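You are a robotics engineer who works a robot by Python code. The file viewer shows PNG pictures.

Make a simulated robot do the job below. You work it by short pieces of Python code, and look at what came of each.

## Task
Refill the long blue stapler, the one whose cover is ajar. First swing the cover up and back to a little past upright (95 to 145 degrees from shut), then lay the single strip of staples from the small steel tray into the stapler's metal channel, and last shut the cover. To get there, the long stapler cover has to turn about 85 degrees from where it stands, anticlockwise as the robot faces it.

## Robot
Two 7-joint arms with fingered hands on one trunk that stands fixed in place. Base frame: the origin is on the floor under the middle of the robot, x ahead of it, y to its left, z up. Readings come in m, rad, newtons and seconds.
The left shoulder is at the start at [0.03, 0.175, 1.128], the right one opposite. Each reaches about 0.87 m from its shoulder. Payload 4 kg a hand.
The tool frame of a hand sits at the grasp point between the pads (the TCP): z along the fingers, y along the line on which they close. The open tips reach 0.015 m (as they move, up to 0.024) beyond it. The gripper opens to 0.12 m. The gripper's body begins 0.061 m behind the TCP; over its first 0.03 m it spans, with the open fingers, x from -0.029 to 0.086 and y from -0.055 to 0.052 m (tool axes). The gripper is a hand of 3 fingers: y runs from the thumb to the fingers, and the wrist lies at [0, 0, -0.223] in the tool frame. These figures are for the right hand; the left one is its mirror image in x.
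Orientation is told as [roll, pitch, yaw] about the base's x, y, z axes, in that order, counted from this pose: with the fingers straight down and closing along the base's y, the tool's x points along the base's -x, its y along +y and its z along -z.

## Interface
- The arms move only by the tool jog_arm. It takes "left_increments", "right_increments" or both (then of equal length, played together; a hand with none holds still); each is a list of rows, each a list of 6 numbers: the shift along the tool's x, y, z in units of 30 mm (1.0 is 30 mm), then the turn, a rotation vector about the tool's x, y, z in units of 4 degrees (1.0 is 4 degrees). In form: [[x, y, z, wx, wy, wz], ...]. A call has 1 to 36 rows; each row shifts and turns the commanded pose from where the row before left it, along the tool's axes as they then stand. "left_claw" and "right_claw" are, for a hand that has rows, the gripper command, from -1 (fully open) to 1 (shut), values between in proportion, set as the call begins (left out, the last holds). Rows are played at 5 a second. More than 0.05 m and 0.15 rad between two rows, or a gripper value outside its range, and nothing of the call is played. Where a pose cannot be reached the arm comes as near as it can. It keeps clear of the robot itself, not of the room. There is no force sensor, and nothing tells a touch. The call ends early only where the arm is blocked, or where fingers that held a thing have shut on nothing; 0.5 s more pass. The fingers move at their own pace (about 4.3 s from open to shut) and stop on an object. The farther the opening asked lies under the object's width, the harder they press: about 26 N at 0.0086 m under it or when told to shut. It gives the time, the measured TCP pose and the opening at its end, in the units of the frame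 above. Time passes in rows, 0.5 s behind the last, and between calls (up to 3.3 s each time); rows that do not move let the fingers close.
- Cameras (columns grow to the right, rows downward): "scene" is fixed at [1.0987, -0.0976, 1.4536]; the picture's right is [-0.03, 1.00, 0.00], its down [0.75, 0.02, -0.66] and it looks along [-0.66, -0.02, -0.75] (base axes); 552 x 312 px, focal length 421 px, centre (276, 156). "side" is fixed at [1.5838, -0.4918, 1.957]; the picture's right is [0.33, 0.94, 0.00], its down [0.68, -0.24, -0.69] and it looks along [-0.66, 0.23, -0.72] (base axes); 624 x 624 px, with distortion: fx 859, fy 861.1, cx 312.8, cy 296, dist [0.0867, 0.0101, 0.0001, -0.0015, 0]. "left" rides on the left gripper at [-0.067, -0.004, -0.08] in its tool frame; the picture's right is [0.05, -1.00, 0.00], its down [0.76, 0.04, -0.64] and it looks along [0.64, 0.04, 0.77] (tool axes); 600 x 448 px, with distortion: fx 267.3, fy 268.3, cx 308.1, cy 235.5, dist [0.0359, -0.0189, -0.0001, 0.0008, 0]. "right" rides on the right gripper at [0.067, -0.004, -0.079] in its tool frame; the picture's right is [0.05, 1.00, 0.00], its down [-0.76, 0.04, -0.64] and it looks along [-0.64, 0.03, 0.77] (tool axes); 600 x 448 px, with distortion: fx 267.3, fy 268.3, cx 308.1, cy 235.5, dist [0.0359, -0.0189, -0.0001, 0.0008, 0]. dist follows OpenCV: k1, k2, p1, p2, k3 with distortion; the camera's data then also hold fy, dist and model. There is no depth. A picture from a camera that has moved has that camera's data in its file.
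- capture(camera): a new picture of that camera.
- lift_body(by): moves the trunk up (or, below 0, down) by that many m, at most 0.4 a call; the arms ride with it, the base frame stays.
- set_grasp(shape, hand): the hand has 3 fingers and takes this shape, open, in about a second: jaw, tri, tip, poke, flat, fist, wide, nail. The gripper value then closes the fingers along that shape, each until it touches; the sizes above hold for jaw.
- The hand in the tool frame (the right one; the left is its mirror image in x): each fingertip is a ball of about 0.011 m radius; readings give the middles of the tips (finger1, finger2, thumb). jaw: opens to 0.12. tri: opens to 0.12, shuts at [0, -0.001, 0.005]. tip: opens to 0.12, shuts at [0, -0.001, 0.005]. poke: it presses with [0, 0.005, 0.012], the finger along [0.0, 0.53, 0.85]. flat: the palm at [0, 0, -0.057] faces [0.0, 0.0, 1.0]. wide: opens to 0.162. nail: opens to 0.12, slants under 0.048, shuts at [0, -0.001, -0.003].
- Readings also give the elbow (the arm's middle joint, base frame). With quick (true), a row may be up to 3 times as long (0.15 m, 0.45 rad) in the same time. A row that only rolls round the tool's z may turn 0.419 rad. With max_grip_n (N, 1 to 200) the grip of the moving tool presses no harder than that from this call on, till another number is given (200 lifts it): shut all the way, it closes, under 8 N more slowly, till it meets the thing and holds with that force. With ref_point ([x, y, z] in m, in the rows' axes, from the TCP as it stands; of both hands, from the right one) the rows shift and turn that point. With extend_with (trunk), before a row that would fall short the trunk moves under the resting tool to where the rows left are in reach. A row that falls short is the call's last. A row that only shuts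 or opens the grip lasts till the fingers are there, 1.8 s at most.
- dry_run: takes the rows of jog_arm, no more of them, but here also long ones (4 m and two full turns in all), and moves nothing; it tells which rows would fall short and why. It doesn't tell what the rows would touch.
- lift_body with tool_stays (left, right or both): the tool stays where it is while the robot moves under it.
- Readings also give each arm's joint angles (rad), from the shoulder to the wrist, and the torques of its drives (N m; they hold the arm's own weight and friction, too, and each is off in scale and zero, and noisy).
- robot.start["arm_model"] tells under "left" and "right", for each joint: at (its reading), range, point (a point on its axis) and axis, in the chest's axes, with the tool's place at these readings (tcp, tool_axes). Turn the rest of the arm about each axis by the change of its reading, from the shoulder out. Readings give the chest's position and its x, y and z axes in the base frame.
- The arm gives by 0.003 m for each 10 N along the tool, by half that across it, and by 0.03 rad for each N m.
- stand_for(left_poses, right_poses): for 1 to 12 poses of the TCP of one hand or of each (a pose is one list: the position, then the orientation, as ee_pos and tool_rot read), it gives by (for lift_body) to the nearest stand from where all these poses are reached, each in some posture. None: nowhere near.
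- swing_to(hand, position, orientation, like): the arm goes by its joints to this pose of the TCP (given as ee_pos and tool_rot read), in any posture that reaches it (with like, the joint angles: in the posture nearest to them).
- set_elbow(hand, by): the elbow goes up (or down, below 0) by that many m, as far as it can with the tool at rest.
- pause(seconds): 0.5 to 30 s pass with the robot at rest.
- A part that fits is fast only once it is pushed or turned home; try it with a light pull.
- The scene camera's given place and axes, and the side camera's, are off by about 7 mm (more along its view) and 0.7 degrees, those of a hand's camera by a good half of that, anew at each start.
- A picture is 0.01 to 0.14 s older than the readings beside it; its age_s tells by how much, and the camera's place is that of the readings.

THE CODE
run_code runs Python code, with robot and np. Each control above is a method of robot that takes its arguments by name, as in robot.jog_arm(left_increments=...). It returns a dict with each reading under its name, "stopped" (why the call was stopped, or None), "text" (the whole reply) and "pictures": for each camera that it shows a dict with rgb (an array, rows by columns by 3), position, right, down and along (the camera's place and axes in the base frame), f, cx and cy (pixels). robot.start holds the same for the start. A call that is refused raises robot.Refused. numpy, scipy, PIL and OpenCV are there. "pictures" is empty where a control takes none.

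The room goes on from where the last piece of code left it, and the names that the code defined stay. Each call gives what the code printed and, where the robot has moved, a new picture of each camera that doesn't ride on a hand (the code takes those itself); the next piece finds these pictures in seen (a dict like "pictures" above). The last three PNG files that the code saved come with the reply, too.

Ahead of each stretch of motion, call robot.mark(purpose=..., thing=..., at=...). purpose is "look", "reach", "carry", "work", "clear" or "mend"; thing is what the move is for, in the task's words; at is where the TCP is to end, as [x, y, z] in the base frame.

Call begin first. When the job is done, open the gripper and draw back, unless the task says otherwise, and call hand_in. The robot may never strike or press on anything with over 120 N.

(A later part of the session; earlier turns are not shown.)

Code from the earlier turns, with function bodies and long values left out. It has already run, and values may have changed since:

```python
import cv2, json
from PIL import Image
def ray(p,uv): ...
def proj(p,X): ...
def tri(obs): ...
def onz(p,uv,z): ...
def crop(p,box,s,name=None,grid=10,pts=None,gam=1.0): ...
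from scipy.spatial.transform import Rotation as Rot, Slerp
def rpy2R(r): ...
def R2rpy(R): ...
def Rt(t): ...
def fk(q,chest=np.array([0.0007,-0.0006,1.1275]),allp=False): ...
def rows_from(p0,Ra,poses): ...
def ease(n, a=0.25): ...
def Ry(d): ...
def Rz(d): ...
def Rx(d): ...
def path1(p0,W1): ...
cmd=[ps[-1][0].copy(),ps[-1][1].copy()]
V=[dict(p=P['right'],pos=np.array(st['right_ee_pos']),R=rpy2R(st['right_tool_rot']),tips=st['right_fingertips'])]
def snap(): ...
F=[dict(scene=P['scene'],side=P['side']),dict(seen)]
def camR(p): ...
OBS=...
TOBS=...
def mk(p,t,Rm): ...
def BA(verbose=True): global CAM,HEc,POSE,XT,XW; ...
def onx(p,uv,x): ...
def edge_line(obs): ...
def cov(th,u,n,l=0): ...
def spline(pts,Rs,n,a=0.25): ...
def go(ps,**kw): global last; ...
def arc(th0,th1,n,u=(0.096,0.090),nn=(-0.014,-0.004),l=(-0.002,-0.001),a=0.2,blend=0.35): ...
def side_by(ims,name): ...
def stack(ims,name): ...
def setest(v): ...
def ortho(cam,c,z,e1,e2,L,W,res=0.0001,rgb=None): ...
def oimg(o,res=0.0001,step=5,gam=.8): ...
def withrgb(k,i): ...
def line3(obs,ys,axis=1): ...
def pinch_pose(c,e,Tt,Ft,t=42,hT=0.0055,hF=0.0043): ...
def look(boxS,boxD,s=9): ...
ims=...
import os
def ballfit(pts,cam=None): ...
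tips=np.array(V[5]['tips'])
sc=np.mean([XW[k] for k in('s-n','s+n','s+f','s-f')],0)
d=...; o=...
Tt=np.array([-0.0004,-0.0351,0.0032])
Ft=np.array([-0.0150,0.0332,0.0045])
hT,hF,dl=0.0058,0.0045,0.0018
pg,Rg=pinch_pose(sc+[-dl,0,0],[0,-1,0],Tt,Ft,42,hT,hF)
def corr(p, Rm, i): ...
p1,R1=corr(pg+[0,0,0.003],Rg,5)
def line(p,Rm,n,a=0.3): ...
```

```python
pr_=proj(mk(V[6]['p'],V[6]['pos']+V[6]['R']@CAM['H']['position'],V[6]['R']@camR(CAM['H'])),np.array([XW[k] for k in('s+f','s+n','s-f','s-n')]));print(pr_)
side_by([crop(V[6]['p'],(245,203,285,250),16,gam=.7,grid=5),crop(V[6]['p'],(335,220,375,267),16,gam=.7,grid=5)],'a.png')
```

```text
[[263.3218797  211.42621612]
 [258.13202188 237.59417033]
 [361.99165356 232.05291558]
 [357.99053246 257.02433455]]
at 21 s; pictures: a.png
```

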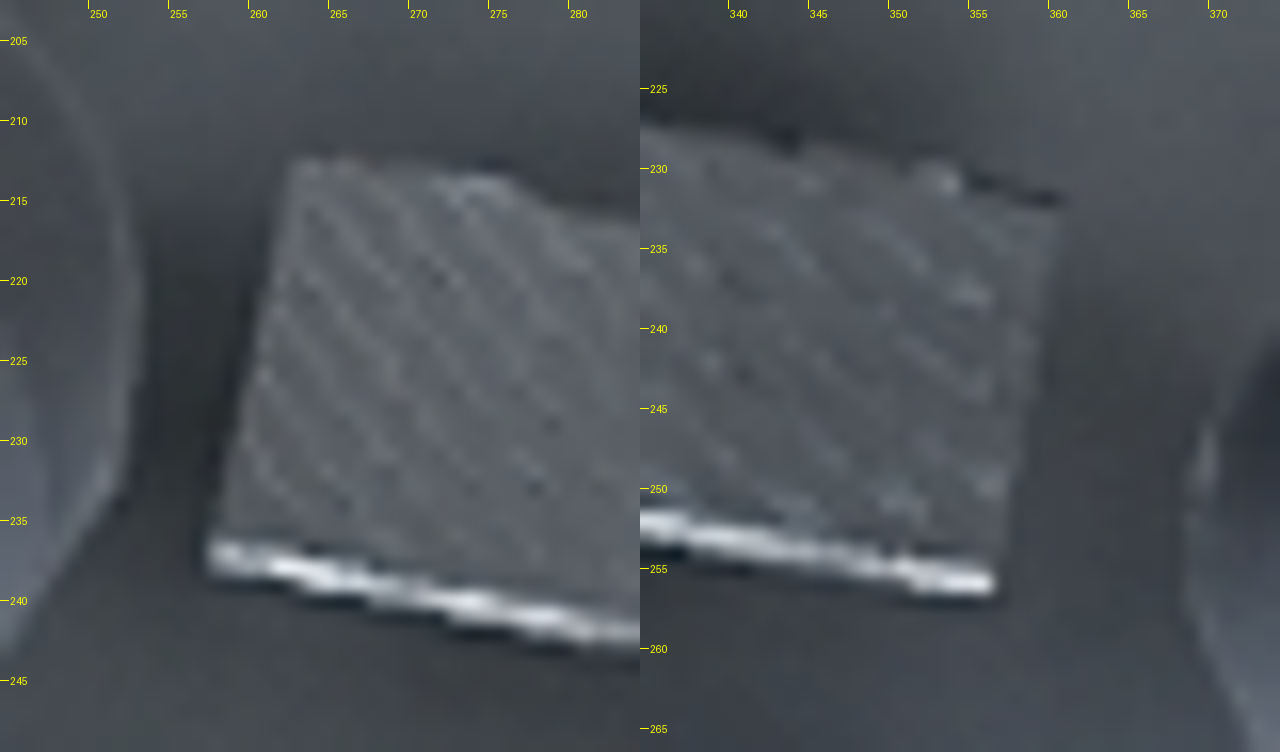

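```python
for k,uv in {'s+f':(262.5,211.8),'s+n':(257.5,237.8),'s-f':(360.8,231.8),'s-n':(356.8,256.6)}.items():OBS[k][6]=uv
TOBS['thK'].update({('S',6):(212.6,197.2),('D',6):(282.4,348.3)})
TOBS['f1M5'].update({('S',6):(153,201),('D',6):(228.8,366)})
TOBS['f1D5'].update({('S',6):(157.2,213.6),('D',6):(235.4,378.6)})
TOBS['th5'].update({('S',6):(203.5,212)})
BA()
sc=np.mean([XW[k] for k in('s-n','s+n','s+f','s-f')],0);print(sc)
t_,R_=POSE[6]
for nm,X in [('th',XT['th5']),('f2',XT['f25']),('Tt',Tt),('Ft',Ft)]:print(nm,((t_+R_@X-sc)*1e3).round(1))
for nm,uv,X in [('th',TOBS['th5']['H'],XT['th5']),('f2',TOBS['f25']['H'],XT['f25'])]:print(nm,((onz(CAM[6],uv,(t_+R_@X)[2])-sc)*1e3).round(1))
```

```text
symA [ 0.7943 -0.2537  0.7667] {'S': [-0.3, -0.0], 'D': [0.1, -0.1], 0: [-0.0, -0.2], 1: [-0.3, 0.0], 2: [-0.0, -0.0], 3: [0.1, -0.2]}
symB [ 0.7936 -0.2218  0.7666] {'S': [0.1, -0.0], 'D': [0.1, -0.0], 0: [-0.4, 0.1], 1: [-0.1, 0.0], 2: [-0.1, -0.0], 3: [0.0, 0.1]}
slot [ 0.8318 -0.2341  0.7666] {'S': [0.1, -0.0], 'D': [0.0, -0.0], 0: [-0.2, 0.1], 1: [-0.1, 0.0], 2: [0.1, 0.1], 3: [-0.1, -0.0]}
chN [ 0.7737 -0.1761  0.7842] {'S': [0.2, 0.3], 'D': [-0.3, -0.1], 0: [0.4, 0.1], 1: [0.2, 0.0], 2: [0.0, 0.6], 3: [-0.1, -0.3], 4: [0.2, -0.4]}
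chF [ 0.7882 -0.1767  0.7848] {'S': [-0.0, -0.1], 'D': [0.2, 0.3], 0: [-0.2, -0.2], 1: [-0.1, -0.3], 2: [0.0, -0.3], 3: [-0.2, 0.5], 4: [0.2, 0.2]}
s-n [ 0.6432 -0.3047  0.7612] {'S': [-0.0, 0.1], 'D': [0.1, 0.1], 0: [0.5, -0.0], 1: [0.6, 0.1], 5: [0.0, -0.2], 6: [0.0, 0.2]}
s+n [ 0.6432 -0.2547  0.7606] {'S': [-0.6, -0.1], 'D': [0.0, 0.1], 0: [-0.1, -0.0], 1: [-0.0, 0.1], 5: [-0.1, 0.1], 6: [-0.3, -0.2]}
s+f [ 0.6558 -0.2547  0.7604] {'S': [-0.4, -0.1], 'D': [0.2, 0.1], 0: [-0.1, -0.0], 1: [0.3, 0.1], 5: [-0.2, 0.2], 6: [-0.2, -0.2]}
s-f [ 0.6558 -0.3046  0.7608] {'S': [-0.1, 0.1], 'D': [-0.1, -0.0], 0: [0.1, 0.0], 1: [-0.2, 0.2], 5: [0.0, -0.3], 6: [0.0, 0.1]}
flapF [ 0.8099 -0.2808  0.7539] {'S': [0.0, -0.1], 0: [0.1, 0.1], 1: [0.2, -0.0], 'D': [-0.3, 0.1], 2: [-0.3, 0.1], 3: [-0.0, -0.2]}
pinF [ 0.8017 -0.0804  0.7793] {'S': [0.1, 0.1], 'D': [-0.1, -0.1]}
thK [ 0.0131 -0.0553 -0.0285] {'H': [-0.1, 0.4], ('S', 1): [-0.0, -0.2], ('D', 1): [-0.1, -0.2], ('S', 2): [-0.0, 0.2], ('D', 2): [-0.1, 0.0], ('S', 3): [-0.3, 0.2], ('D', 3): [0.0, -0.1], ('S', 4): [0.1, 0.1], ('D', 4): [0.1, 0.0], ('S', 5): [0.0, 0.2], ('D', 5): [-0.0, -0.0], ('S', 6): [0.1, 0.0], ('D', 6): [0.1, 0.1]}
f1M [ 0.0266  0.0575 -0.0299] {'H': [0.0, 0.1], ('S', 1): [0.0, -0.2], ('D', 1): [-0.3, 0.1], ('S', 4): [0.0, 0.1], ('D', 4): [0.4, 0.1]}
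f1D [ 0.0256  0.0671 -0.0065] {'H': [0.1, 0.3], ('S', 1): [-0.1, -0.2], ('D', 1): [0.0, 0.1], ('S', 4): [-0.0, 0.2], ('D', 4): [0.2, -0.1]}
thB [ 0.0002 -0.072   0.0035] {('S', 1): [0.4, 0.1], ('D', 1): [0.1, -0.1], ('S', 3): [0.3, -0.4], ('D', 3): [-0.1, -0.2], ('S', 4): [-0.4, -0.2], ('D', 4): [-0.2, 0.2]}
f1B [0.0151 0.0708 0.0044] {('S', 1): [0.3, 0.3]}
th5 [-0.0003 -0.0392  0.0033] {'H': [2.1, -0.9], ('S', 5): [0.1, -0.2], ('D', 5): [-0.1, -0.5], ('S', 6): [0.7, 0.1]}
f25 [-0.015   0.0374  0.0045] {'H': [-0.9, -1.1]}
f1D5 [ 0.0255  0.0459 -0.0034] {'H': [0.1, 0.1], ('S', 5): [-0.2, -0.0], ('D', 5): [-0.1, 0.2], ('S', 6): [0.2, -0.0], ('D', 6): [0.2, -0.2]}
f1M5 [ 0.0266  0.0532 -0.0275] {'H': [-0.0, -0.0], ('S', 5): [-0.0, 0.1], ('D', 5): [0.1, -0.0], ('S', 6): [-0.1, -0.1], ('D', 6): [-0.1, -0.0]}
he [ 4.17 -2.97 -9.58  0.29  0.3  -0.17]
S,D [ 1.87  6.3   0.02 -0.25  0.07 -0.62  5.24  0.11  2.84 -0.18  0.07  0.12]
[[-0.01  0.22 -0.02  0.08  0.01 -0.03]
 [ 0.19 -0.74 -0.1  -0.1   0.04 -0.  ]
 [-1.03  0.3  -0.07  0.03  0.04  0.04]
 [ 0.63  0.39 -0.28 -0.01 -0.03 -0.01]
 [-0.38 -0.52  0.56 -0.01 -0.06 -0.04]
 [ 0.25  0.62 -0.18 -0.01 -0.04  0.01]
 [ 0.07 -0.38  0.15  0.05  0.02 -0.01]]
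sd he [0.68 0.56 0.54 0.16 0.15 0.14] pts [0.51 0.45 0.8  0.51 0.45 0.8  0.55 0.48 0.8  0.49 0.44 0.77 0.5  0.44
 0.77 0.44 0.49 0.85]
[ 0.64949327 -0.27967962  0.76074057]
th [-2.6 39.3  9.3]
f2 [ -1.6 -38.7   9.2]
Tt [-2.2 35.2  9.9]
Ft [ -2.2 -34.6   8.6]
th [-3.1 40.   9.3]
f2 [ -2.  -39.3   9.2]
at 21 s; pictures: none, as the robot has not moved
```

```python
go(line(cmd[0]+[0.0007,0.0003,-0.0043],cmd[1],3))
look((130,160,245,255),(195,320,310,415))
side_by([crop(V[7]['p'],(245,203,285,250),16,gam=.7,grid=5),crop(V[7]['p'],(335,220,375,267),16,gam=.7,grid=5)],'a.png')
```

```text
stopped None t 22.3 cmd [ 0.6511 -0.278   0.7728] err [-0.0011 -0.0007  0.0025] [ 0.44 -0.08 -0.22] w 0.0541 [[0.0152, 0.0366, 0.0051], [-0.0147, 0.0369, 0.005], [0.0002, -0.0381, 0.0026]] [0.305, 0.885, 0.059, 1.632, 0.545, -0.194, 0.379] [-4.54, -12.28, 3.23, -2.67, -0.24, -0.02, -0.11] [-0.0002, -0.0007, 1.028]
view 7 [ 0.65   -0.2787  0.7753] [ 0.44 -0.08 -0.22] [-0.00113057 -0.00067186  0.00249722]
reading [ 0.65   -0.2787  0.7753] from cam [ 0.6496 -0.2779  0.7752] [-0.13  0.08  0.13]
at 22 s; pictures: scene, side, b.png, c.png, a.png
```

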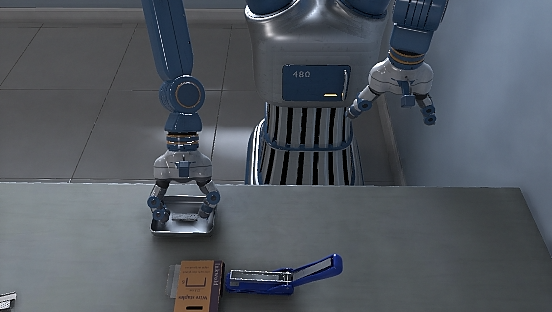

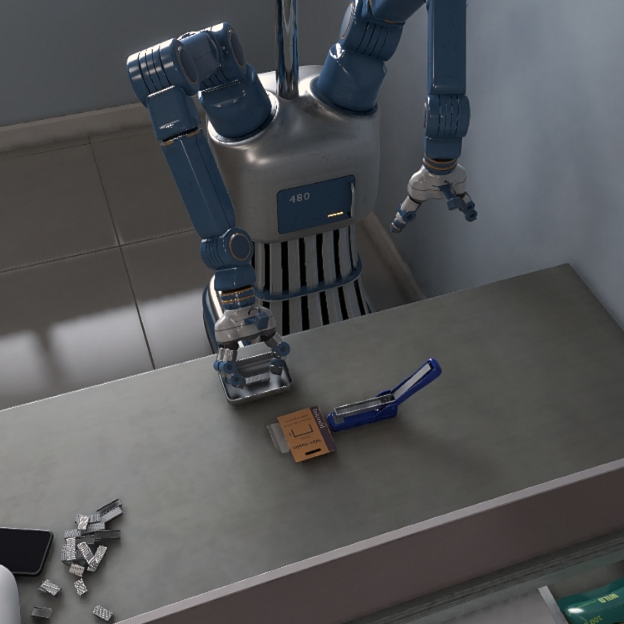

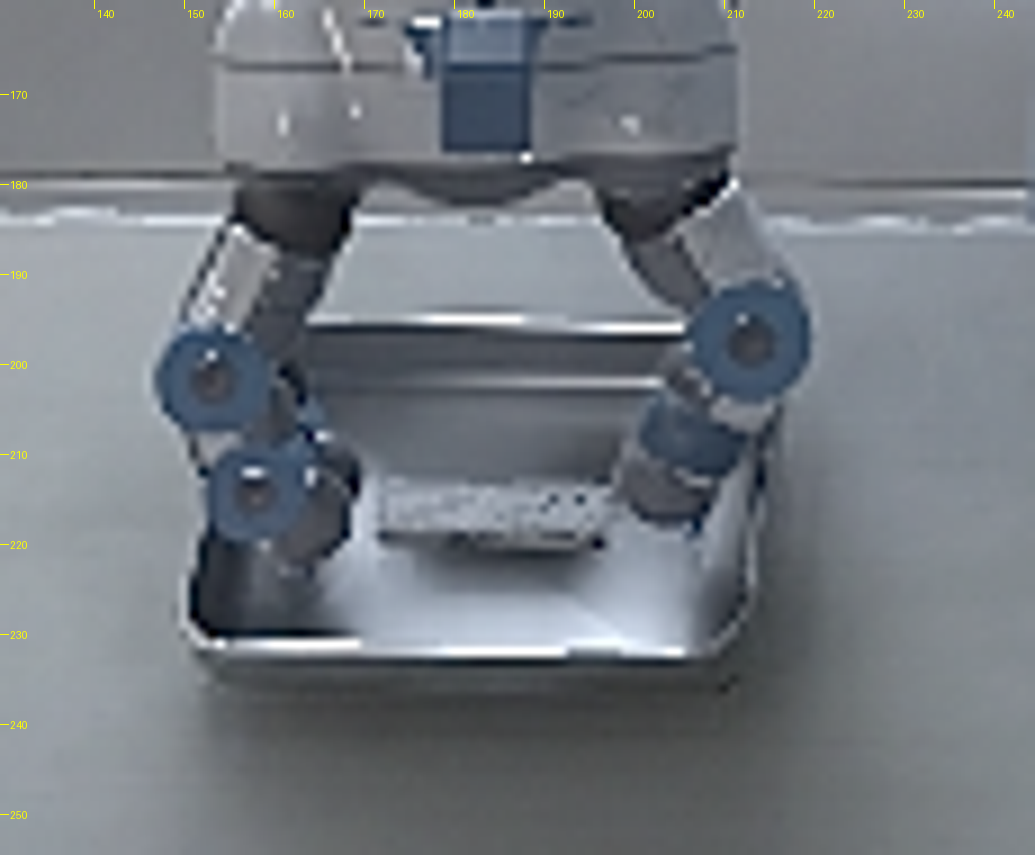

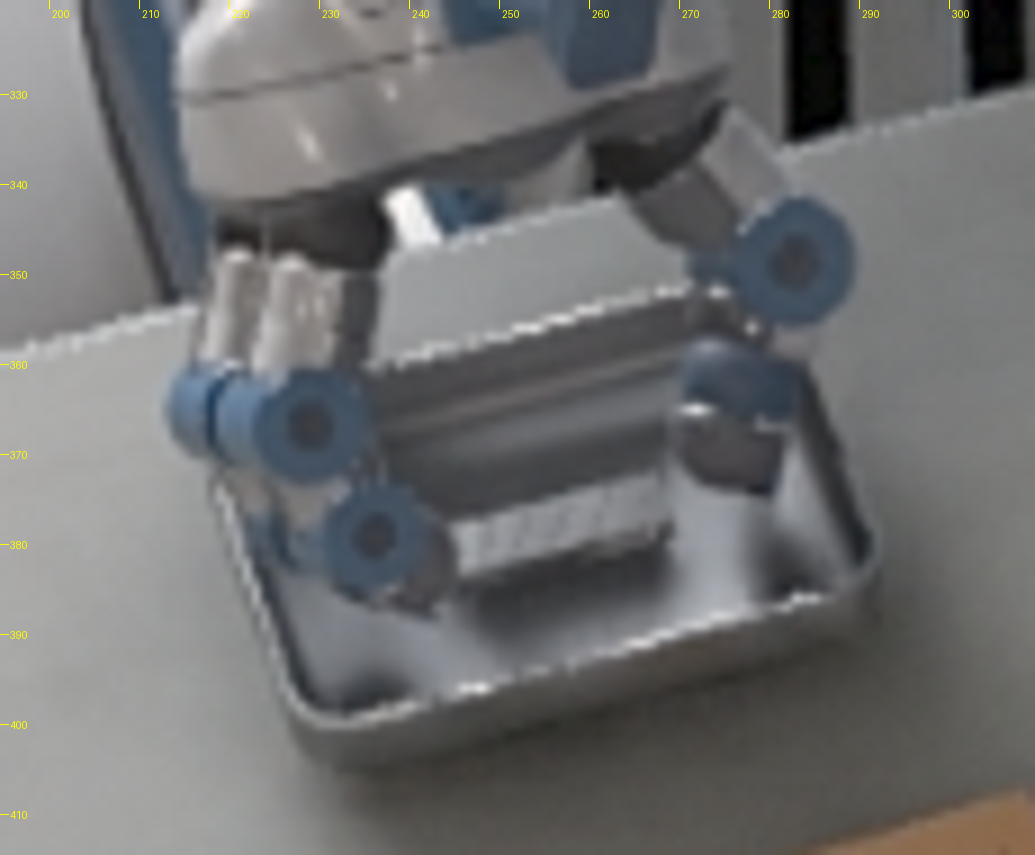

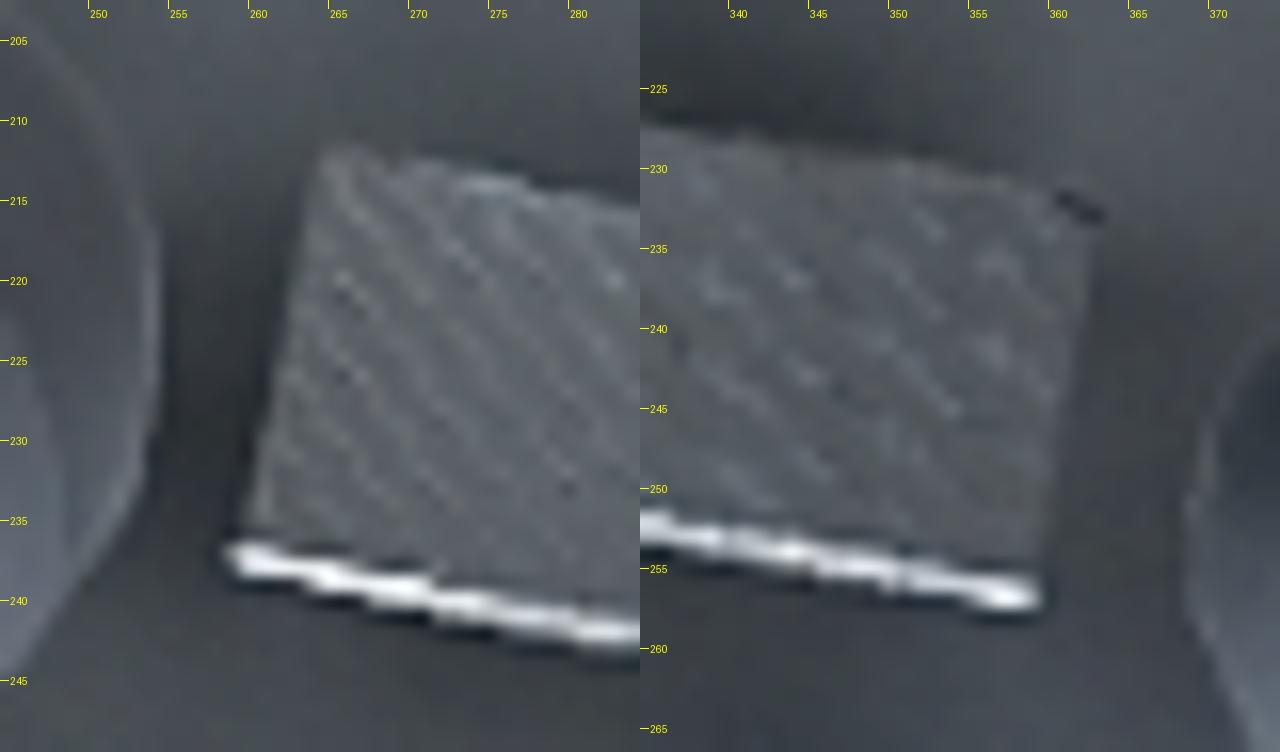

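```python
for k,uv in {'s+f':(264.5,211.3),'s+n':(258.8,237.8),'s-f':(363.2,232.3),'s-n':(359.2,257.6)}.items():OBS[k][7]=uv
TOBS['f1M5'].update({('S',7):(153.2,201.4),('D',7):(229,366.7)})
TOBS['f1D5'].update({('S',7):(157.7,214.1),('D',7):(236,379.2)})
BA(False)
sc=np.mean([XW[k] for k in('s-n','s+n','s+f','s-f')],0);print(sc,POSE[6][0],POSE[7][0])
t_,R_=POSE[7]
th7=XT['th5']+np.array([0.0003,0.0008,-0.0005])
NT=np.array([-0.006,-0.0041,0.0135]);NF=np.array([-0.005,0.0002,0.0119])
print('th',((t_+R_@th7-sc)*1e3).round(1),'nail',((t_+R_@(th7+NT)-sc)*1e3).round(1),'f2',((t_+R_@XT['f25']-sc)*1e3).round(1),((t_+R_@(XT['f25']+NF)-sc)*1e3).round(1))
# rim model
def rrect(x0,x1,y0,y1,r,z,n=60):
    P_=[]
    cs=[(x1-r,y1-r,0),(x0+r,y1-r,90),(x0+r,y0+r,180),(x1-r,y0+r,270)]
    for cx,cy,a in cs:
        for b in np.radians(a+np.linspace(0,90,15)):P_.append([cx+r*np.cos(b),cy+r*np.sin(b),z])
    P_=np.array(P_+[P_[0]]);d=np.r_[0,np.cumsum(np.linalg.norm(np.diff(P_,axis=0),axis=1))];s=np.arange(0,d[-1],0.0007)
    return np.stack([np.interp(s,d,P_[:,i]) for i in range(3)],1)
rim=rrect(0.6079,0.6909,-0.3388,-0.2215,0.012,0.7705)
def segd(X,a,b):
    u=np.clip((X-a)@(b-a)/((b-a)@(b-a)),0,1);return np.linalg.norm(X-a-u[:,None]*(b-a),axis=1)
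def cyl(X,c,r,h):
    a=np.abs(X[:,0]-c[0])-h;b=np.linalg.norm(X[:,1:]-c[1:],axis=1)-r
    return np.minimum(np.maximum(a,b),0)+np.hypot(np.maximum(a,0),np.maximum(b,0))
def clear(p,Rm):
    X=(rim-p)@Rm;A=np.array
    tk=A([0,-0.0553,-0.0285]);fm=A([-0.015,0.0532,-0.0275]);fd=A([-0.015,0.0459,-0.0034])
    o=dict(thd=segd(X,tk,XT['th5']).min()-.012,thp=segd(X,tk,A([0,-0.038,-0.062])).min()-.013,thcyl=cyl(X,tk,.0125,.0125).min(),
      fd=segd(X,fd,XT['f25']).min()-.0103,fm=segd(X,fd,fm).min()-.011,fcyl=min(cyl(X,fd,.0103,.0103).min(),cyl(X,fm,.011,.011).min()),
      palm=segd(X,A([-0.005,-0.035,-0.082]),A([-0.005,0.035,-0.082])).min()-.028,
      brk=(p+Rm@A([-0.048,-0.007,-0.07]))[2]-0.749,palmz=(p+Rm@A([-0.03,-0.055,-0.061]))[2]-0.749)
    return {k:round(v*1e3,1) for k,v in o.items()}
print(clear(t_,R_))
fl=(t_+R_@(th7+NT)-sc)[2]
for t in (42,48,52,55,58,61):
    _,Rm=pinch_pose(sc,[0,-1,0],Tt,Ft,t,0.0075,0.005)
    a=fl-(Rm@NT)[2];b=max(fl-(Rm@NF)[2],fl+0.0103)+0.0003
    for sh in (0,-0.003):
        p,Rm=pinch_pose(sc+[-0.0017,sh,0],[0,-1,0],Tt,Ft,t,a,b)
        print(t,sh,round(a*1e3,1),round(b*1e3,1),np.degrees(np.arcsin([a/.012,b/.0103])).round(),((Rm@NT)*1e3).round(1),((Rm@NF)*1e3).round(1),clear(p,Rm))
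crop(V[7]['p'],(150,100,450,360),4,'a.png',gam=.7,grid=20,pts=proj(CAM[7],rim[::6]))
```

```text
[ 0.64942723 -0.27979356  0.76059151] [ 0.65036583 -0.27892018  0.77782197] [ 0.65033399 -0.27837342  0.77606141]
th [-2.7 39.2  8.6] nail [ 1.3 42.1 -5.9] f2 [ -1.6 -38.2   7. ] [  2.8 -39.3  -5.1]
{'thd': np.float64(1.8), 'thp': np.float64(7.0), 'thcyl': np.float64(2.5), 'fd': np.float64(2.8), 'fm': np.float64(2.1), 'fcyl': np.float64(0.6), 'palm': np.float64(34.6), 'brk': np.float64(46.8), 'palmz': np.float64(45.9)}
42 0 8.6 6.5 [46. 39.] [  4.1   2.9 -14.5] [  4.3  -1.1 -12.1] {'thd': np.float64(2.5), 'thp': np.float64(7.3), 'thcyl': np.float64(2.7), 'fd': np.float64(2.1), 'fm': np.float64(1.4), 'fcyl': np.float64(-0.1), 'palm': np.float64(34.4), 'brk': np.float64(46.8), 'palmz': np.float64(45.9)}
42 -0.003 8.6 6.5 [46. 39.] [  4.1   2.9 -14.5] [  4.3  -1.1 -12.1] {'thd': np.float64(4.9), 'thp': np.float64(8.0), 'thcyl': np.float64(3.7), 'fd': np.float64(-0.7), 'fm': np.float64(-1.4), 'fcyl': np.float64(-2.8), 'palm': np.float64(34.4), 'brk': np.float64(46.8), 'palmz': np.float64(45.9)}
48 0 8.1 6.0 [42. 36.] [  5.6   2.9 -14. ] [  5.6  -1.1 -11.6] {'thd': np.float64(1.3), 'thp': np.float64(4.2), 'thcyl': np.float64(-0.2), 'fd': np.float64(1.9), 'fm': np.float64(1.1), 'fcyl': np.float64(0.3), 'palm': np.float64(30.2), 'brk': np.float64(37.8), 'palmz': np.float64(38.3)}
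48 -0.003 8.1 6.0 [42. 36.] [  5.6   2.9 -14. ] [  5.6  -1.1 -11.6] {'thd': np.float64(3.6), 'thp': np.float64(5.0), 'thcyl': np.float64(0.5), 'fd': np.float64(-1.0), 'fm': np.float64(-1.7), 'fcyl': np.float64(-2.6), 'palm': np.float64(30.2), 'brk': np.float64(37.8), 'palmz': np.float64(38.3)}
52 0 7.6 5.6 [40. 33.] [  6.5   2.9 -13.6] [  6.4  -1.1 -11.2] {'thd': np.float64(0.2), 'thp': np.float64(1.9), 'thcyl': np.float64(-1.8), 'fd': np.float64(1.8), 'fm': np.float64(0.8), 'fcyl': np.float64(0.7), 'palm': np.float64(27.5), 'brk': np.float64(31.6), 'palmz': np.float64(32.9)}
52 -0.003 7.6 5.6 [40. 33.] [  6.5   2.9 -13.6] [  6.4  -1.1 -11.2] {'thd': np.float64(2.4), 'thp': np.float64(2.9), 'thcyl': np.float64(-1.1), 'fd': np.float64(-1.1), 'fm': np.float64(-2.0), 'fcyl': np.float64(-2.3), 'palm': np.float64(27.5), 'brk': np.float64(31.6), 'palmz': np.float64(32.9)}
55 0 7.3 5.2 [37. 30.] [  7.2   2.9 -13.2] [  6.9  -1.1 -10.8] {'thd': np.float64(-0.8), 'thp': np.float64(0.2), 'thcyl': np.float64(-3.1), 'fd': np.float64(1.7), 'fm': np.float64(0.5), 'fcyl': np.float64(0.9), 'palm': np.float64(25.6), 'brk': np.float64(26.9), 'palmz': np.float64(28.8)}
55 -0.003 7.3 5.2 [37. 30.] [  7.2   2.9 -13.2] [  6.9  -1.1 -10.8] {'thd': np.float64(1.4), 'thp': np.float64(1.2), 'thcyl': np.float64(-2.3), 'fd': np.float64(-1.2), 'fm': np.float64(-2.2), 'fcyl': np.float64(-2.0), 'palm': np.float64(25.6), 'brk': np.float64(26.9), 'palmz': np.float64(28.8)}
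58 0 6.9 4.8 [35. 28.] [  7.9   2.9 -12.8] [  7.5  -1.2 -10.4] {'thd': np.float64(-1.9), 'thp': np.float64(-1.7), 'thcyl': np.float64(-4.4), 'fd': np.float64(1.7), 'fm': np.float64(0.2), 'fcyl': np.float64(0.7), 'palm': np.float64(23.8), 'brk': np.float64(22.1), 'palmz': np.float64(24.7)}
58 -0.003 6.9 4.8 [35. 28.] [  7.9   2.9 -12.8] [  7.5  -1.2 -10.4] {'thd': np.float64(0.1), 'thp': np.float64(-0.6), 'thcyl': np.float64(-3.5), 'fd': np.float64(-1.3), 'fm': np.float64(-2.5), 'fcyl': np.float64(-1.8), 'palm': np.float64(23.8), 'brk': np.float64(22.1), 'palmz': np.float64(24.7)}
61 0 6.4 4.7 [32. 27.] [  8.6   2.8 -12.4] [  8.   -1.2 -10. ] {'thd': np.float64(-3.3), 'thp': np.float64(-3.7), 'thcyl': np.float64(-5.8), 'fd': np.float64(1.8), 'fm': np.float64(-0.0), 'fcyl': np.float64(-0.2), 'palm': np.float64(22.1), 'brk': np.float64(17.4), 'palmz': np.float64(20.4)}
61 -0.003 6.4 4.7 [32. 27.] [  8.6   2.8 -12.4] [  8.   -1.2 -10. ] {'thd': np.float64(-1.5), 'thp': np.float64(-2.5), 'thcyl': np.float64(-5.0), 'fd': np.float64(-1.2), 'fm': np.float64(-2.7), 'fcyl': np.float64(-1.6), 'palm': np.float64(22.1), 'brk': np.float64(17.4), 'palmz': np.float64(20.4)}
at 22 s; pictures: a.png
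```

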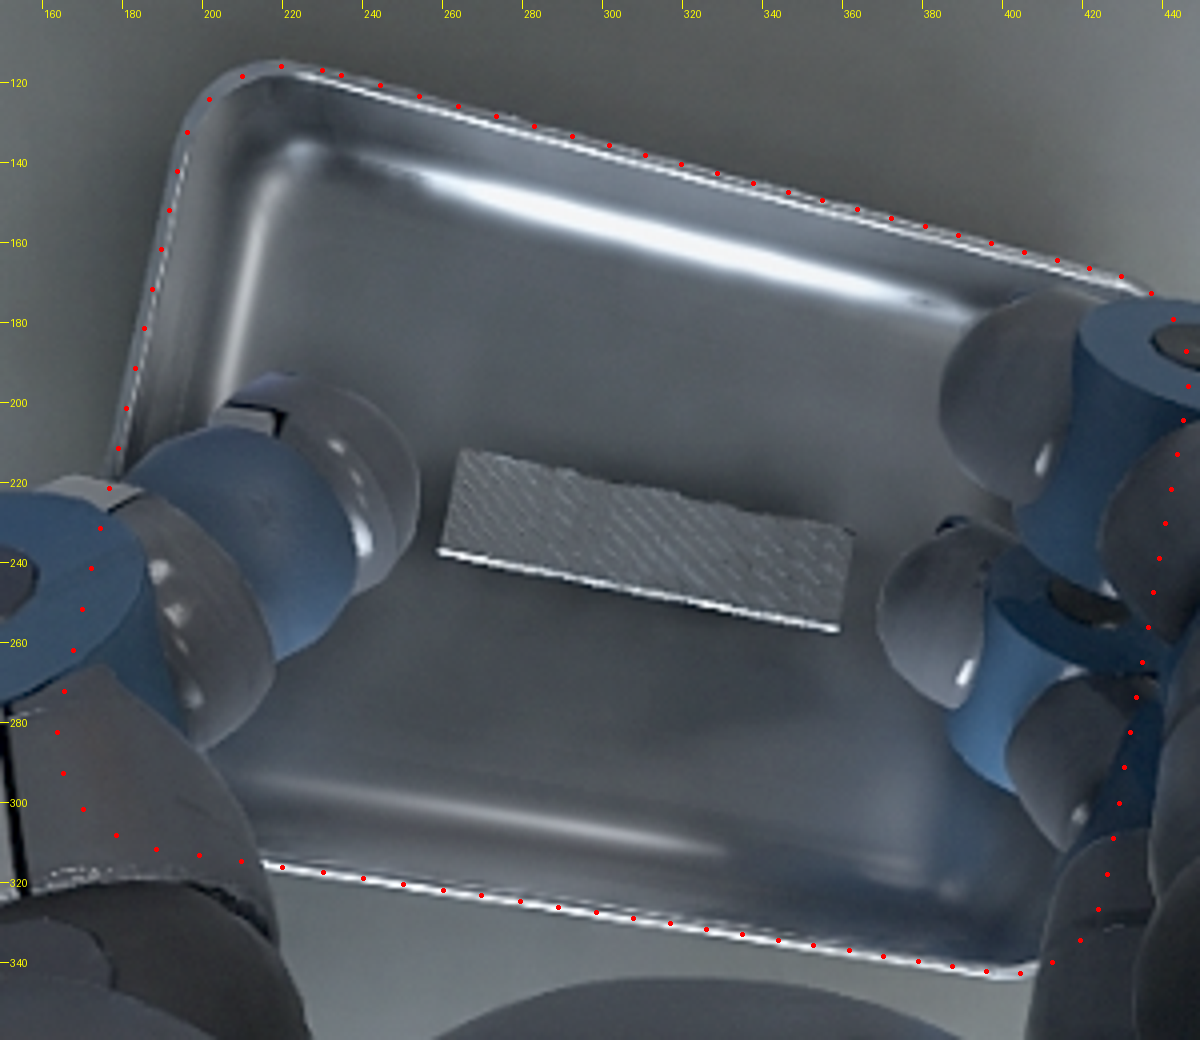

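```python
def gray(a):return cv2.cvtColor(a,cv2.COLOR_RGB2GRAY).astype(np.float32)
def shift(a,b,box):
    A=gray(a)[box[1]:box[3],box[0]:box[2]];B=gray(b)
    M=np.array([[1,0,box[0]],[0,1,box[1]]],np.float32)
    cc,M=cv2.findTransformECC(A,B,M,cv2.MOTION_TRANSLATION,(3,200,1e-6),None,3)
    return (M[:,2]-box[:2]).round(2),round(cc,3)
a,b=V[6]['p']['rgb'],V[7]['p']['rgb']
for nm,bx in dict(knuckle=(112,230,168,266),thumbtip=(200,196,226,214),f1=(432,176,470,198),trayTL=(188,108,240,145),trayBR=(380,330,408,350),box=(215,0,330,45),flap=(325,30,375,58)).items():
    print(nm,shift(a,b,bx),shift(V[5]['p']['rgb'],a,bx) if nm in('knuckle','thumbtip','f1') else '')
for k,bx in dict(scene=(146,224,218,240),side=(222,392,250,408)).items():
    print(k,[shift(F[0][k]['rgb'],F[i][k]['rgb'],bx) for i in (4,5,6,7)])
print([shift(F[0]['side']['rgb'],F[i]['side']['rgb'],(284,368,298,394)) for i in (4,5,6,7)])
side_by([crop(F[i]['side'],(255,340,297,396),12,gam=.7,grid=5) for i in (4,6,7)],'a.png')
side_by([crop(F[i]['scene'],(185,186,227,238),12,gam=.7,grid=5) for i in (4,6,7)],'b.png')
print([robot.capture(camera='right')['right_joint torques'] for i in range(3)])
```

```text
knuckle (array([-0.06, -0.03]), 0.991) (array([-0.07,  0.02]), 0.987)
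thumbtip (array([1.45, 0.48]), 0.992) (array([0.59, 0.38]), 0.757)
f1 (array([-0.02,  0.01]), 0.997) (array([-0.02,  0.08]), 0.994)
trayTL (array([ 1.68, -0.31]), 0.97) 
trayBR (array([0.78, 1.61]), 0.981) 
box (array([ 2.36, -0.84]), 0.996) 
flap (array([ 2.93, -1.02]), 0.984) 
scene [(array([0.02, 0.02]), 1.0), (array([-0.14,  0.11]), 0.997), (array([0.16, 0.52]), 0.855), (array([0.24, 0.65]), 0.806)]
side [(array([0.02, 0.01]), 0.999), (array([-0.04, -0.05]), 0.999), (array([ 4.68, -0.68]), 0.877), (array([ 6.7 , -0.75]), 0.856)]
[(array([0.08, 0.02]), 0.998), (array([0.1 , 0.02]), 0.993), (array([0.53, 1.45]), 0.582), (array([0.43, 1.23]), 0.515)]
Traceback (most recent call last):
  File "code26", line 16, in <module>
    print([robot.capture(camera='right')['right_joint torques'] for i in range(3)])
           ~~~~~~~~~~~~~~~~~~~~~~~~~~~~~^^^^^^^^^^^^^^^^^^^^^^^
KeyError: 'right_joint torques'
at 22 s; pictures: a.png, b.png
```

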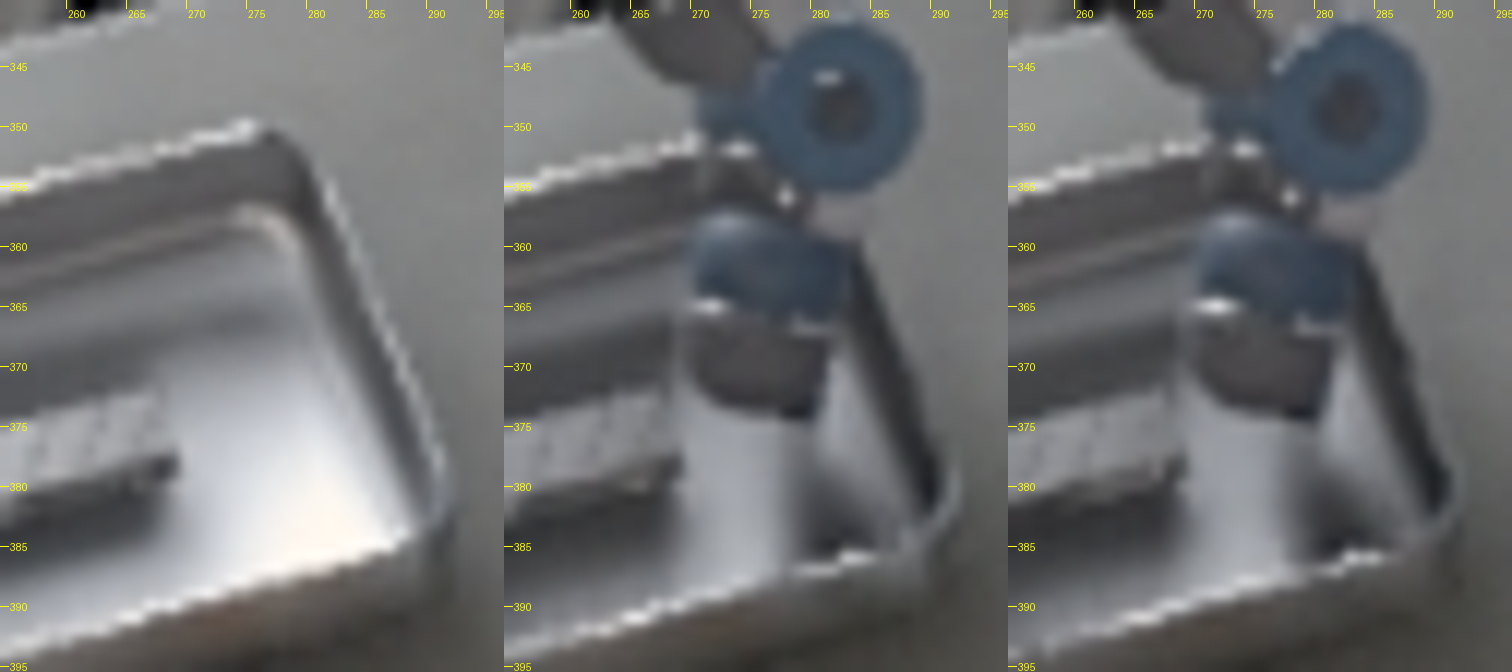

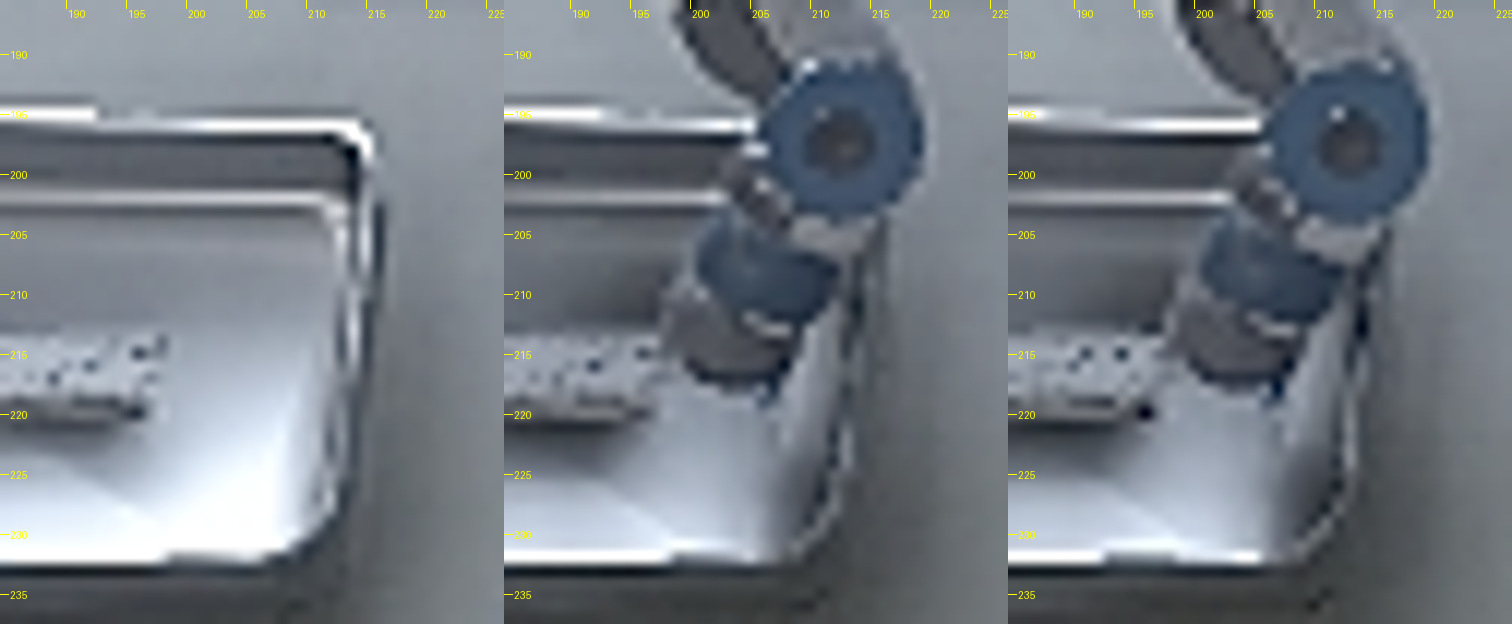

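```python
go([(cmd[0].copy(),cmd[1].copy())],right_claw=1-0.047/0.06,max_grip_n=5)
look((130,160,245,255),(195,320,310,415))
side_by([crop(V[-1]['p'],(245,203,285,250),16,gam=.7,grid=5),crop(V[-1]['p'],(335,220,375,267),16,gam=.7,grid=5)],'a.png')
a,b=V[7]['p']['rgb'],V[8]['p']['rgb']
for nm,bx in dict(knuckle=(112,230,168,266),trayTL=(188,108,240,145),trayBR=(380,330,404,350),box=(215,0,330,45),flap=(325,30,375,58)).items():
    print(nm,shift(a,b,bx))
```

```text
stopped None t 23.4 cmd [ 0.6511 -0.278   0.7728] err [0.0002 0.0002 0.0022] [-0.05 -0.1  -0.23] w 0.0472 [[0.0148, 0.0335, 0.0041], [-0.0138, 0.0334, 0.0047], [-0.0001, -0.034, 0.0027]] [0.307, 0.887, 0.063, 1.634, 0.538, -0.204, 0.377] [-5.93, -12.94, 3.06, -2.32, -0.02, -0.09, 0.01] [0.0, -0.0007, 1.028]
view 8 [ 0.6513 -0.2778  0.775 ] [-0.05 -0.1  -0.23] [0.00016943 0.00022814 0.00219722]
reading [ 0.6513 -0.2778  0.775 ] from cam [ 0.6503 -0.2798  0.7744] [-0.05 -0.2   0.09]
knuckle (array([ 9.09, -2.14]), 0.979)
trayTL (array([-1.56, -0.76]), 0.882)
trayBR (array([-0.05,  0.94]), 0.995)
box (array([-0.71, -1.34]), 0.967)
flap (array([-0.6 , -0.53]), 0.984)
at 23 s; pictures: scene, side, b.png, c.png, a.png
```

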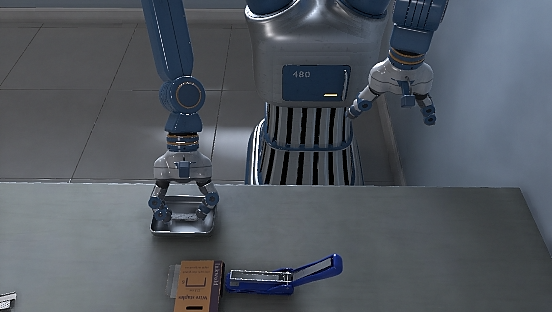

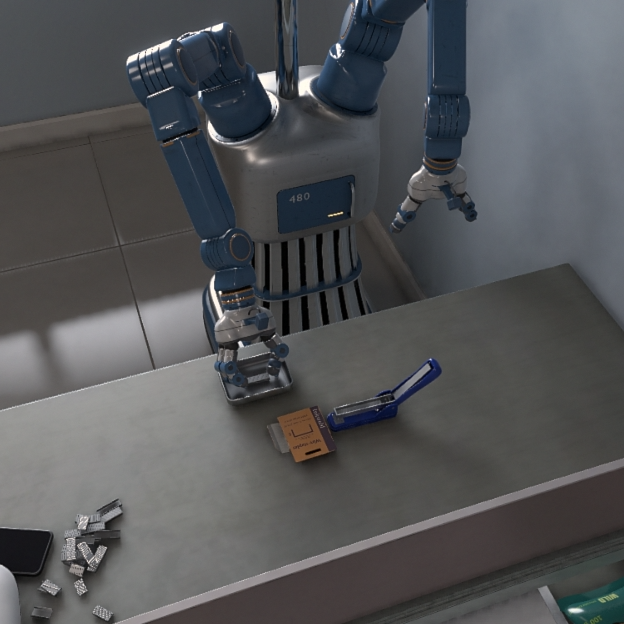

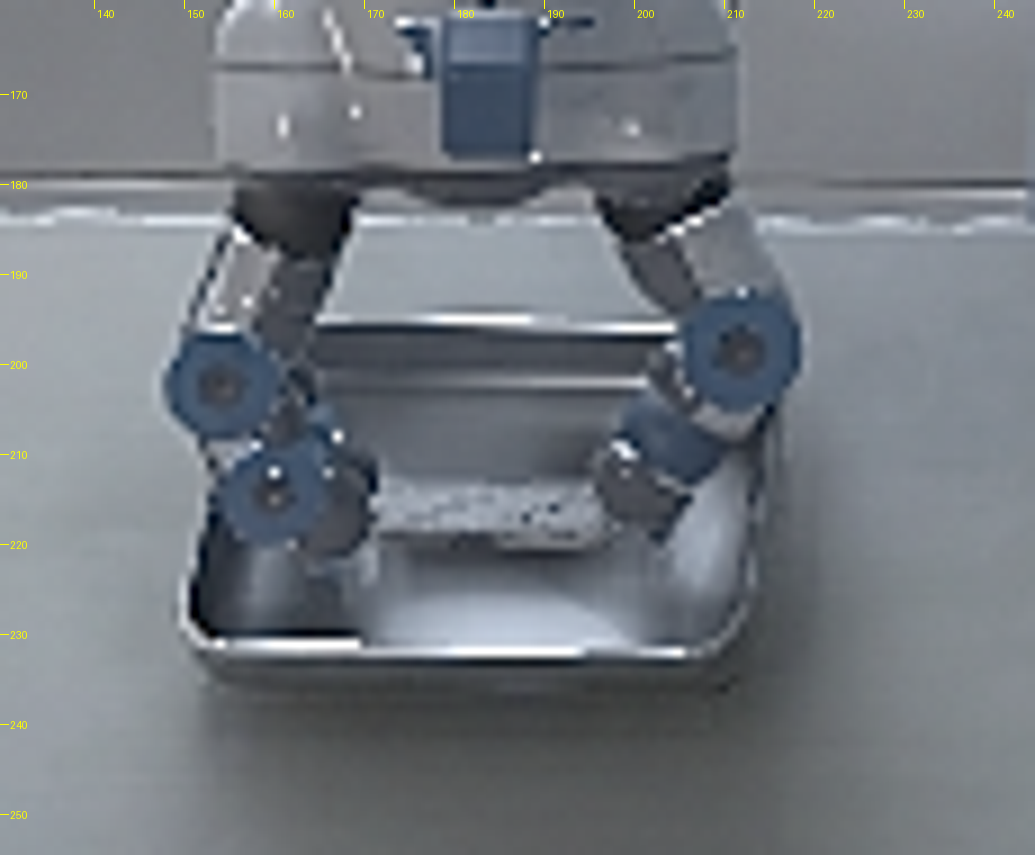

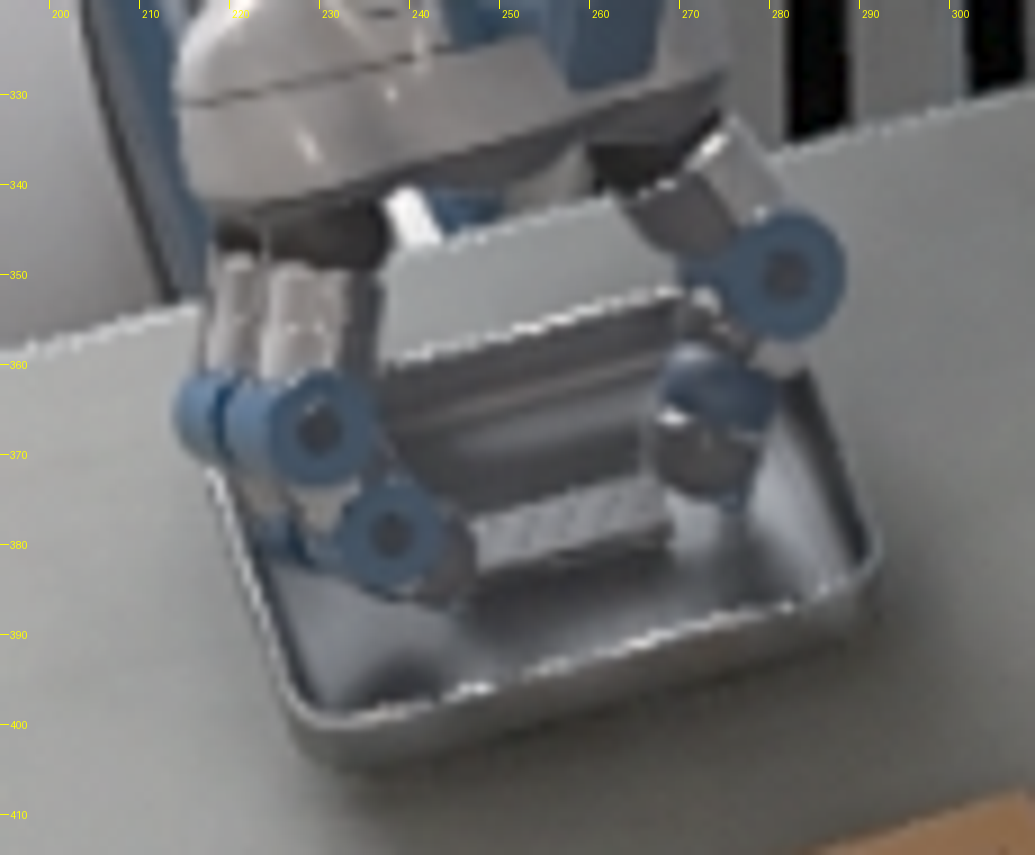

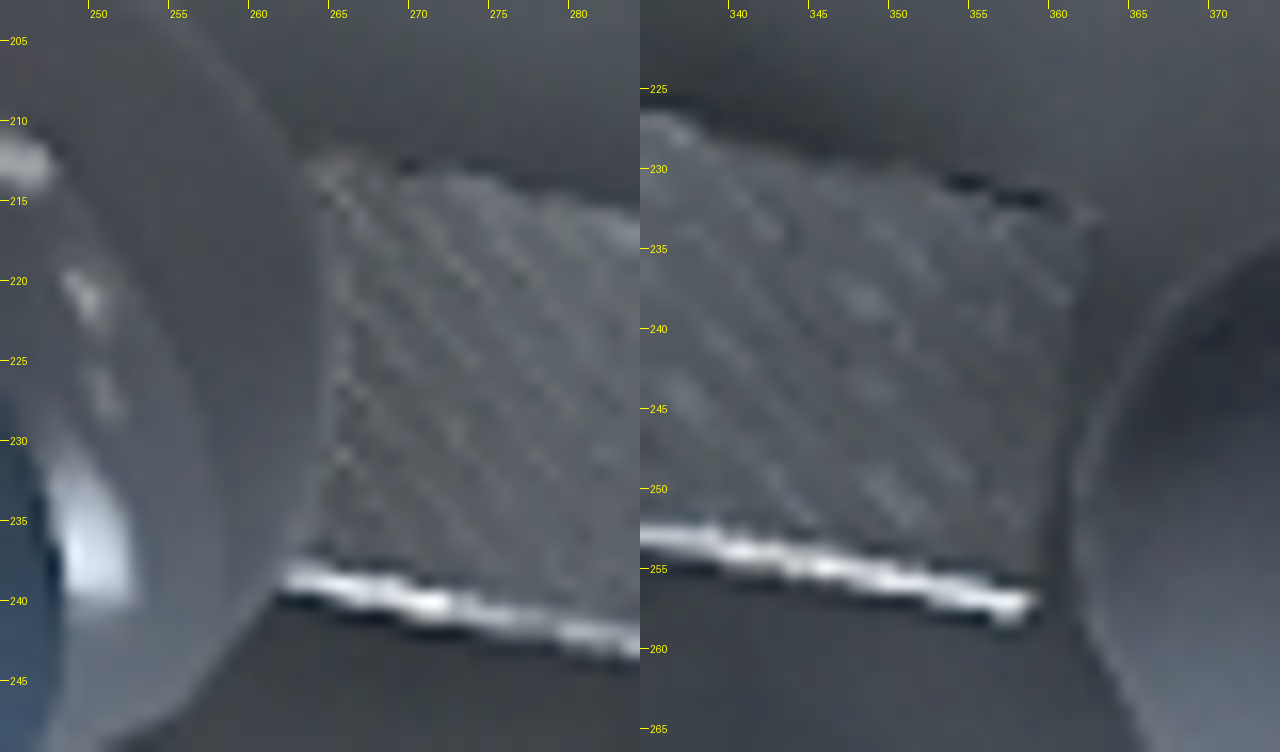

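```python
a,b=V[7]['p']['rgb'],V[8]['p']['rgb']
for k,uv in {'s+f':(263.5,211.5),'s-f':(363.2,232.6),'s-n':(358.8,258.2)}.items():OBS[k][8]=uv
OBS['trTL']={6:(210,118.5),7:(211.7,118.2),8:(210.1,117.4),'S':(210.3,231.4)}
TOBS['thK8']={'H':(148.1,245.4),('S',8):(211.6,198.4),('D',8):(281.5,350)}
TOBS['f1M8']={('S',8):(154.2,202.2),('D',8):(229.8,367.2),'prior':([0.0266,0.052,-0.027],np.array([.0002,.01,.01]))}
TOBS['f1D8']={('S',8):(160,214.2),('D',8):(238,379),'prior':([0.0255,0.043,-0.004],np.array([.0002,.01,.01]))}
del OBS['trTL']
BA(False)
sc=np.mean([XW[k] for k in('s-n','s+n','s+f','s-f')],0);print(sc,POSE[7][0],POSE[8][0],{k:XT[k].round(4) for k in('thK8','f1M8','f1D8')})
t_,R_=POSE[8];tp=np.array(V[8]['tips'])
print('th',((t_+R_@tp[2]-sc)*1e3).round(1),'f2',((t_+R_@tp[1]-sc)*1e3).round(1))
Tt=np.array([-0.0003,-0.0343,0.0030]);Ft=np.array([-0.0148,0.0334,0.0046])
def clear(p,Rm):
    X=(rim-p)@Rm;A=np.array
    tk=XT['thK8']*[0,1,1];fm=XT['f1M8']*[0,1,1]+[-.015,0,0];fd=XT['f1D8']*[0,1,1]+[-.015,0,0]
    o=dict(thd=segd(X,tk,Tt).min()-.012,thp=segd(X,tk,A([0,-0.038,-0.062])).min()-.013,thcyl=cyl(X,tk,.0125,.0125).min(),
      fd=segd(X,fd,Ft).min()-.0103,fm=segd(X,fd,fm).min()-.011,fp=segd(X,fm,A([-.015,0.038,-0.062])).min()-.012,fcyl=min(cyl(X,fd,.0103,.0103).min(),cyl(X,fm,.011,.011).min()),
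      brk=(p+Rm@A([-0.048,-0.007,-0.07]))[2]-0.749,palmz=(p+Rm@A([-0.03,-0.055,-0.061]))[2]-0.749)
    return {k:float(round(v*1e3,1)) for k,v in o.items()}
print(clear(t_,R_))
NT=np.array([-0.006,-0.003,0.0137])
for t in (42,48,52,55,58,61):
    _,Rm=pinch_pose(sc,[0,-1,0],Tt,Ft,t,0.0075,0.005)
    a=fl-(Rm@NT)[2];b=max(fl-(Rm@NF)[2],fl+0.0103)
    for dx,sh in ((-0.001,0.0),(-0.001,-0.001)):
        p,Rm=pinch_pose(sc+[dx,sh,0],[0,-1,0],Tt,Ft,t,a,b)
        print(t,sh,round(a*1e3,1),round(b*1e3,1),np.degrees(np.arcsin([a/.012,b/.0103])).round(),clear(p,Rm))
crop(V[8]['p'],(80,100,560,360),3,'a.png',gam=.7,grid=20)
```

```text
[ 0.64951085 -0.27966483  0.76050392] [ 0.65043558 -0.2782293   0.77600231] [ 0.65084202 -0.27836309  0.77515502] {'thK8': array([ 0.0141, -0.0525, -0.0283]), 'f1M8': array([ 0.0266,  0.0519, -0.0273]), 'f1D8': array([ 0.0255,  0.0421, -0.0037])}
th [-1.9 34.6  8. ] f2 [ -0.8 -34.2   6.6]
{'thd': 4.2, 'thp': 6.5, 'thcyl': 2.1, 'fd': 6.2, 'fm': 4.9, 'fp': 11.1, 'fcyl': 4.3, 'brk': 46.0, 'palmz': 44.6}
42 0.0 8.6 6.2 [46. 37.] {'thd': 5.1, 'thp': 7.6, 'thcyl': 3.3, 'fd': 6.0, 'fm': 4.7, 'fp': 10.9, 'fcyl': 4.1, 'brk': 46.4, 'palmz': 45.6}
42 -0.001 8.6 6.2 [46. 37.] {'thd': 5.9, 'thp': 7.9, 'thcyl': 3.6, 'fd': 5.0, 'fm': 3.8, 'fp': 10.7, 'fcyl': 3.1, 'brk': 46.4, 'palmz': 45.6}
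48 0.0 8.1 5.7 [42. 34.] {'thd': 3.6, 'thp': 4.6, 'thcyl': 0.2, 'fd': 5.9, 'fm': 4.1, 'fp': 8.4, 'fcyl': 4.6, 'brk': 37.3, 'palmz': 37.9}
48 -0.001 8.1 5.7 [42. 34.] {'thd': 4.3, 'thp': 5.0, 'thcyl': 0.5, 'fd': 4.9, 'fm': 3.2, 'fp': 8.1, 'fcyl': 3.7, 'brk': 37.3, 'palmz': 37.9}
52 0.0 7.6 5.3 [39. 31.] {'thd': 2.3, 'thp': 2.5, 'thcyl': -1.5, 'fd': 5.9, 'fm': 3.6, 'fp': 6.6, 'fcyl': 3.2, 'brk': 31.1, 'palmz': 32.5}
52 -0.001 7.6 5.3 [39. 31.] {'thd': 3.0, 'thp': 2.8, 'thcyl': -1.1, 'fd': 4.9, 'fm': 2.7, 'fp': 6.3, 'fcyl': 2.9, 'brk': 31.1, 'palmz': 32.5}
55 0.0 7.2 4.9 [37. 29.] {'thd': 1.1, 'thp': 0.8, 'thcyl': -2.6, 'fd': 5.9, 'fm': 3.1, 'fp': 5.2, 'fcyl': 1.9, 'brk': 26.4, 'palmz': 28.4}
55 -0.001 7.2 4.9 [37. 29.] {'thd': 1.8, 'thp': 1.2, 'thcyl': -2.4, 'fd': 4.9, 'fm': 2.3, 'fp': 4.8, 'fcyl': 1.5, 'brk': 26.4, 'palmz': 28.4}
58 0.0 6.8 4.5 [35. 26.] {'thd': -0.2, 'thp': -1.0, 'thcyl': -3.8, 'fd': 5.9, 'fm': 2.5, 'fp': 3.7, 'fcyl': 0.5, 'brk': 21.6, 'palmz': 24.3}
58 -0.001 6.8 4.5 [35. 26.] {'thd': 0.4, 'thp': -0.5, 'thcyl': -3.6, 'fd': 4.9, 'fm': 1.7, 'fp': 3.3, 'fcyl': 0.2, 'brk': 21.6, 'palmz': 24.3}
61 0.0 6.4 4.4 [32. 25.] {'thd': -1.9, 'thp': -2.9, 'thcyl': -5.3, 'fd': 6.1, 'fm': 2.1, 'fp': 2.5, 'fcyl': -0.3, 'brk': 16.9, 'palmz': 20.0}
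61 -0.001 6.4 4.4 [32. 25.] {'thd': -1.4, 'thp': -2.4, 'thcyl': -4.8, 'fd': 5.1, 'fm': 1.3, 'fp': 2.1, 'fcyl': -0.5, 'brk': 16.9, 'palmz': 20.0}
at 23 s; pictures: a.png
```

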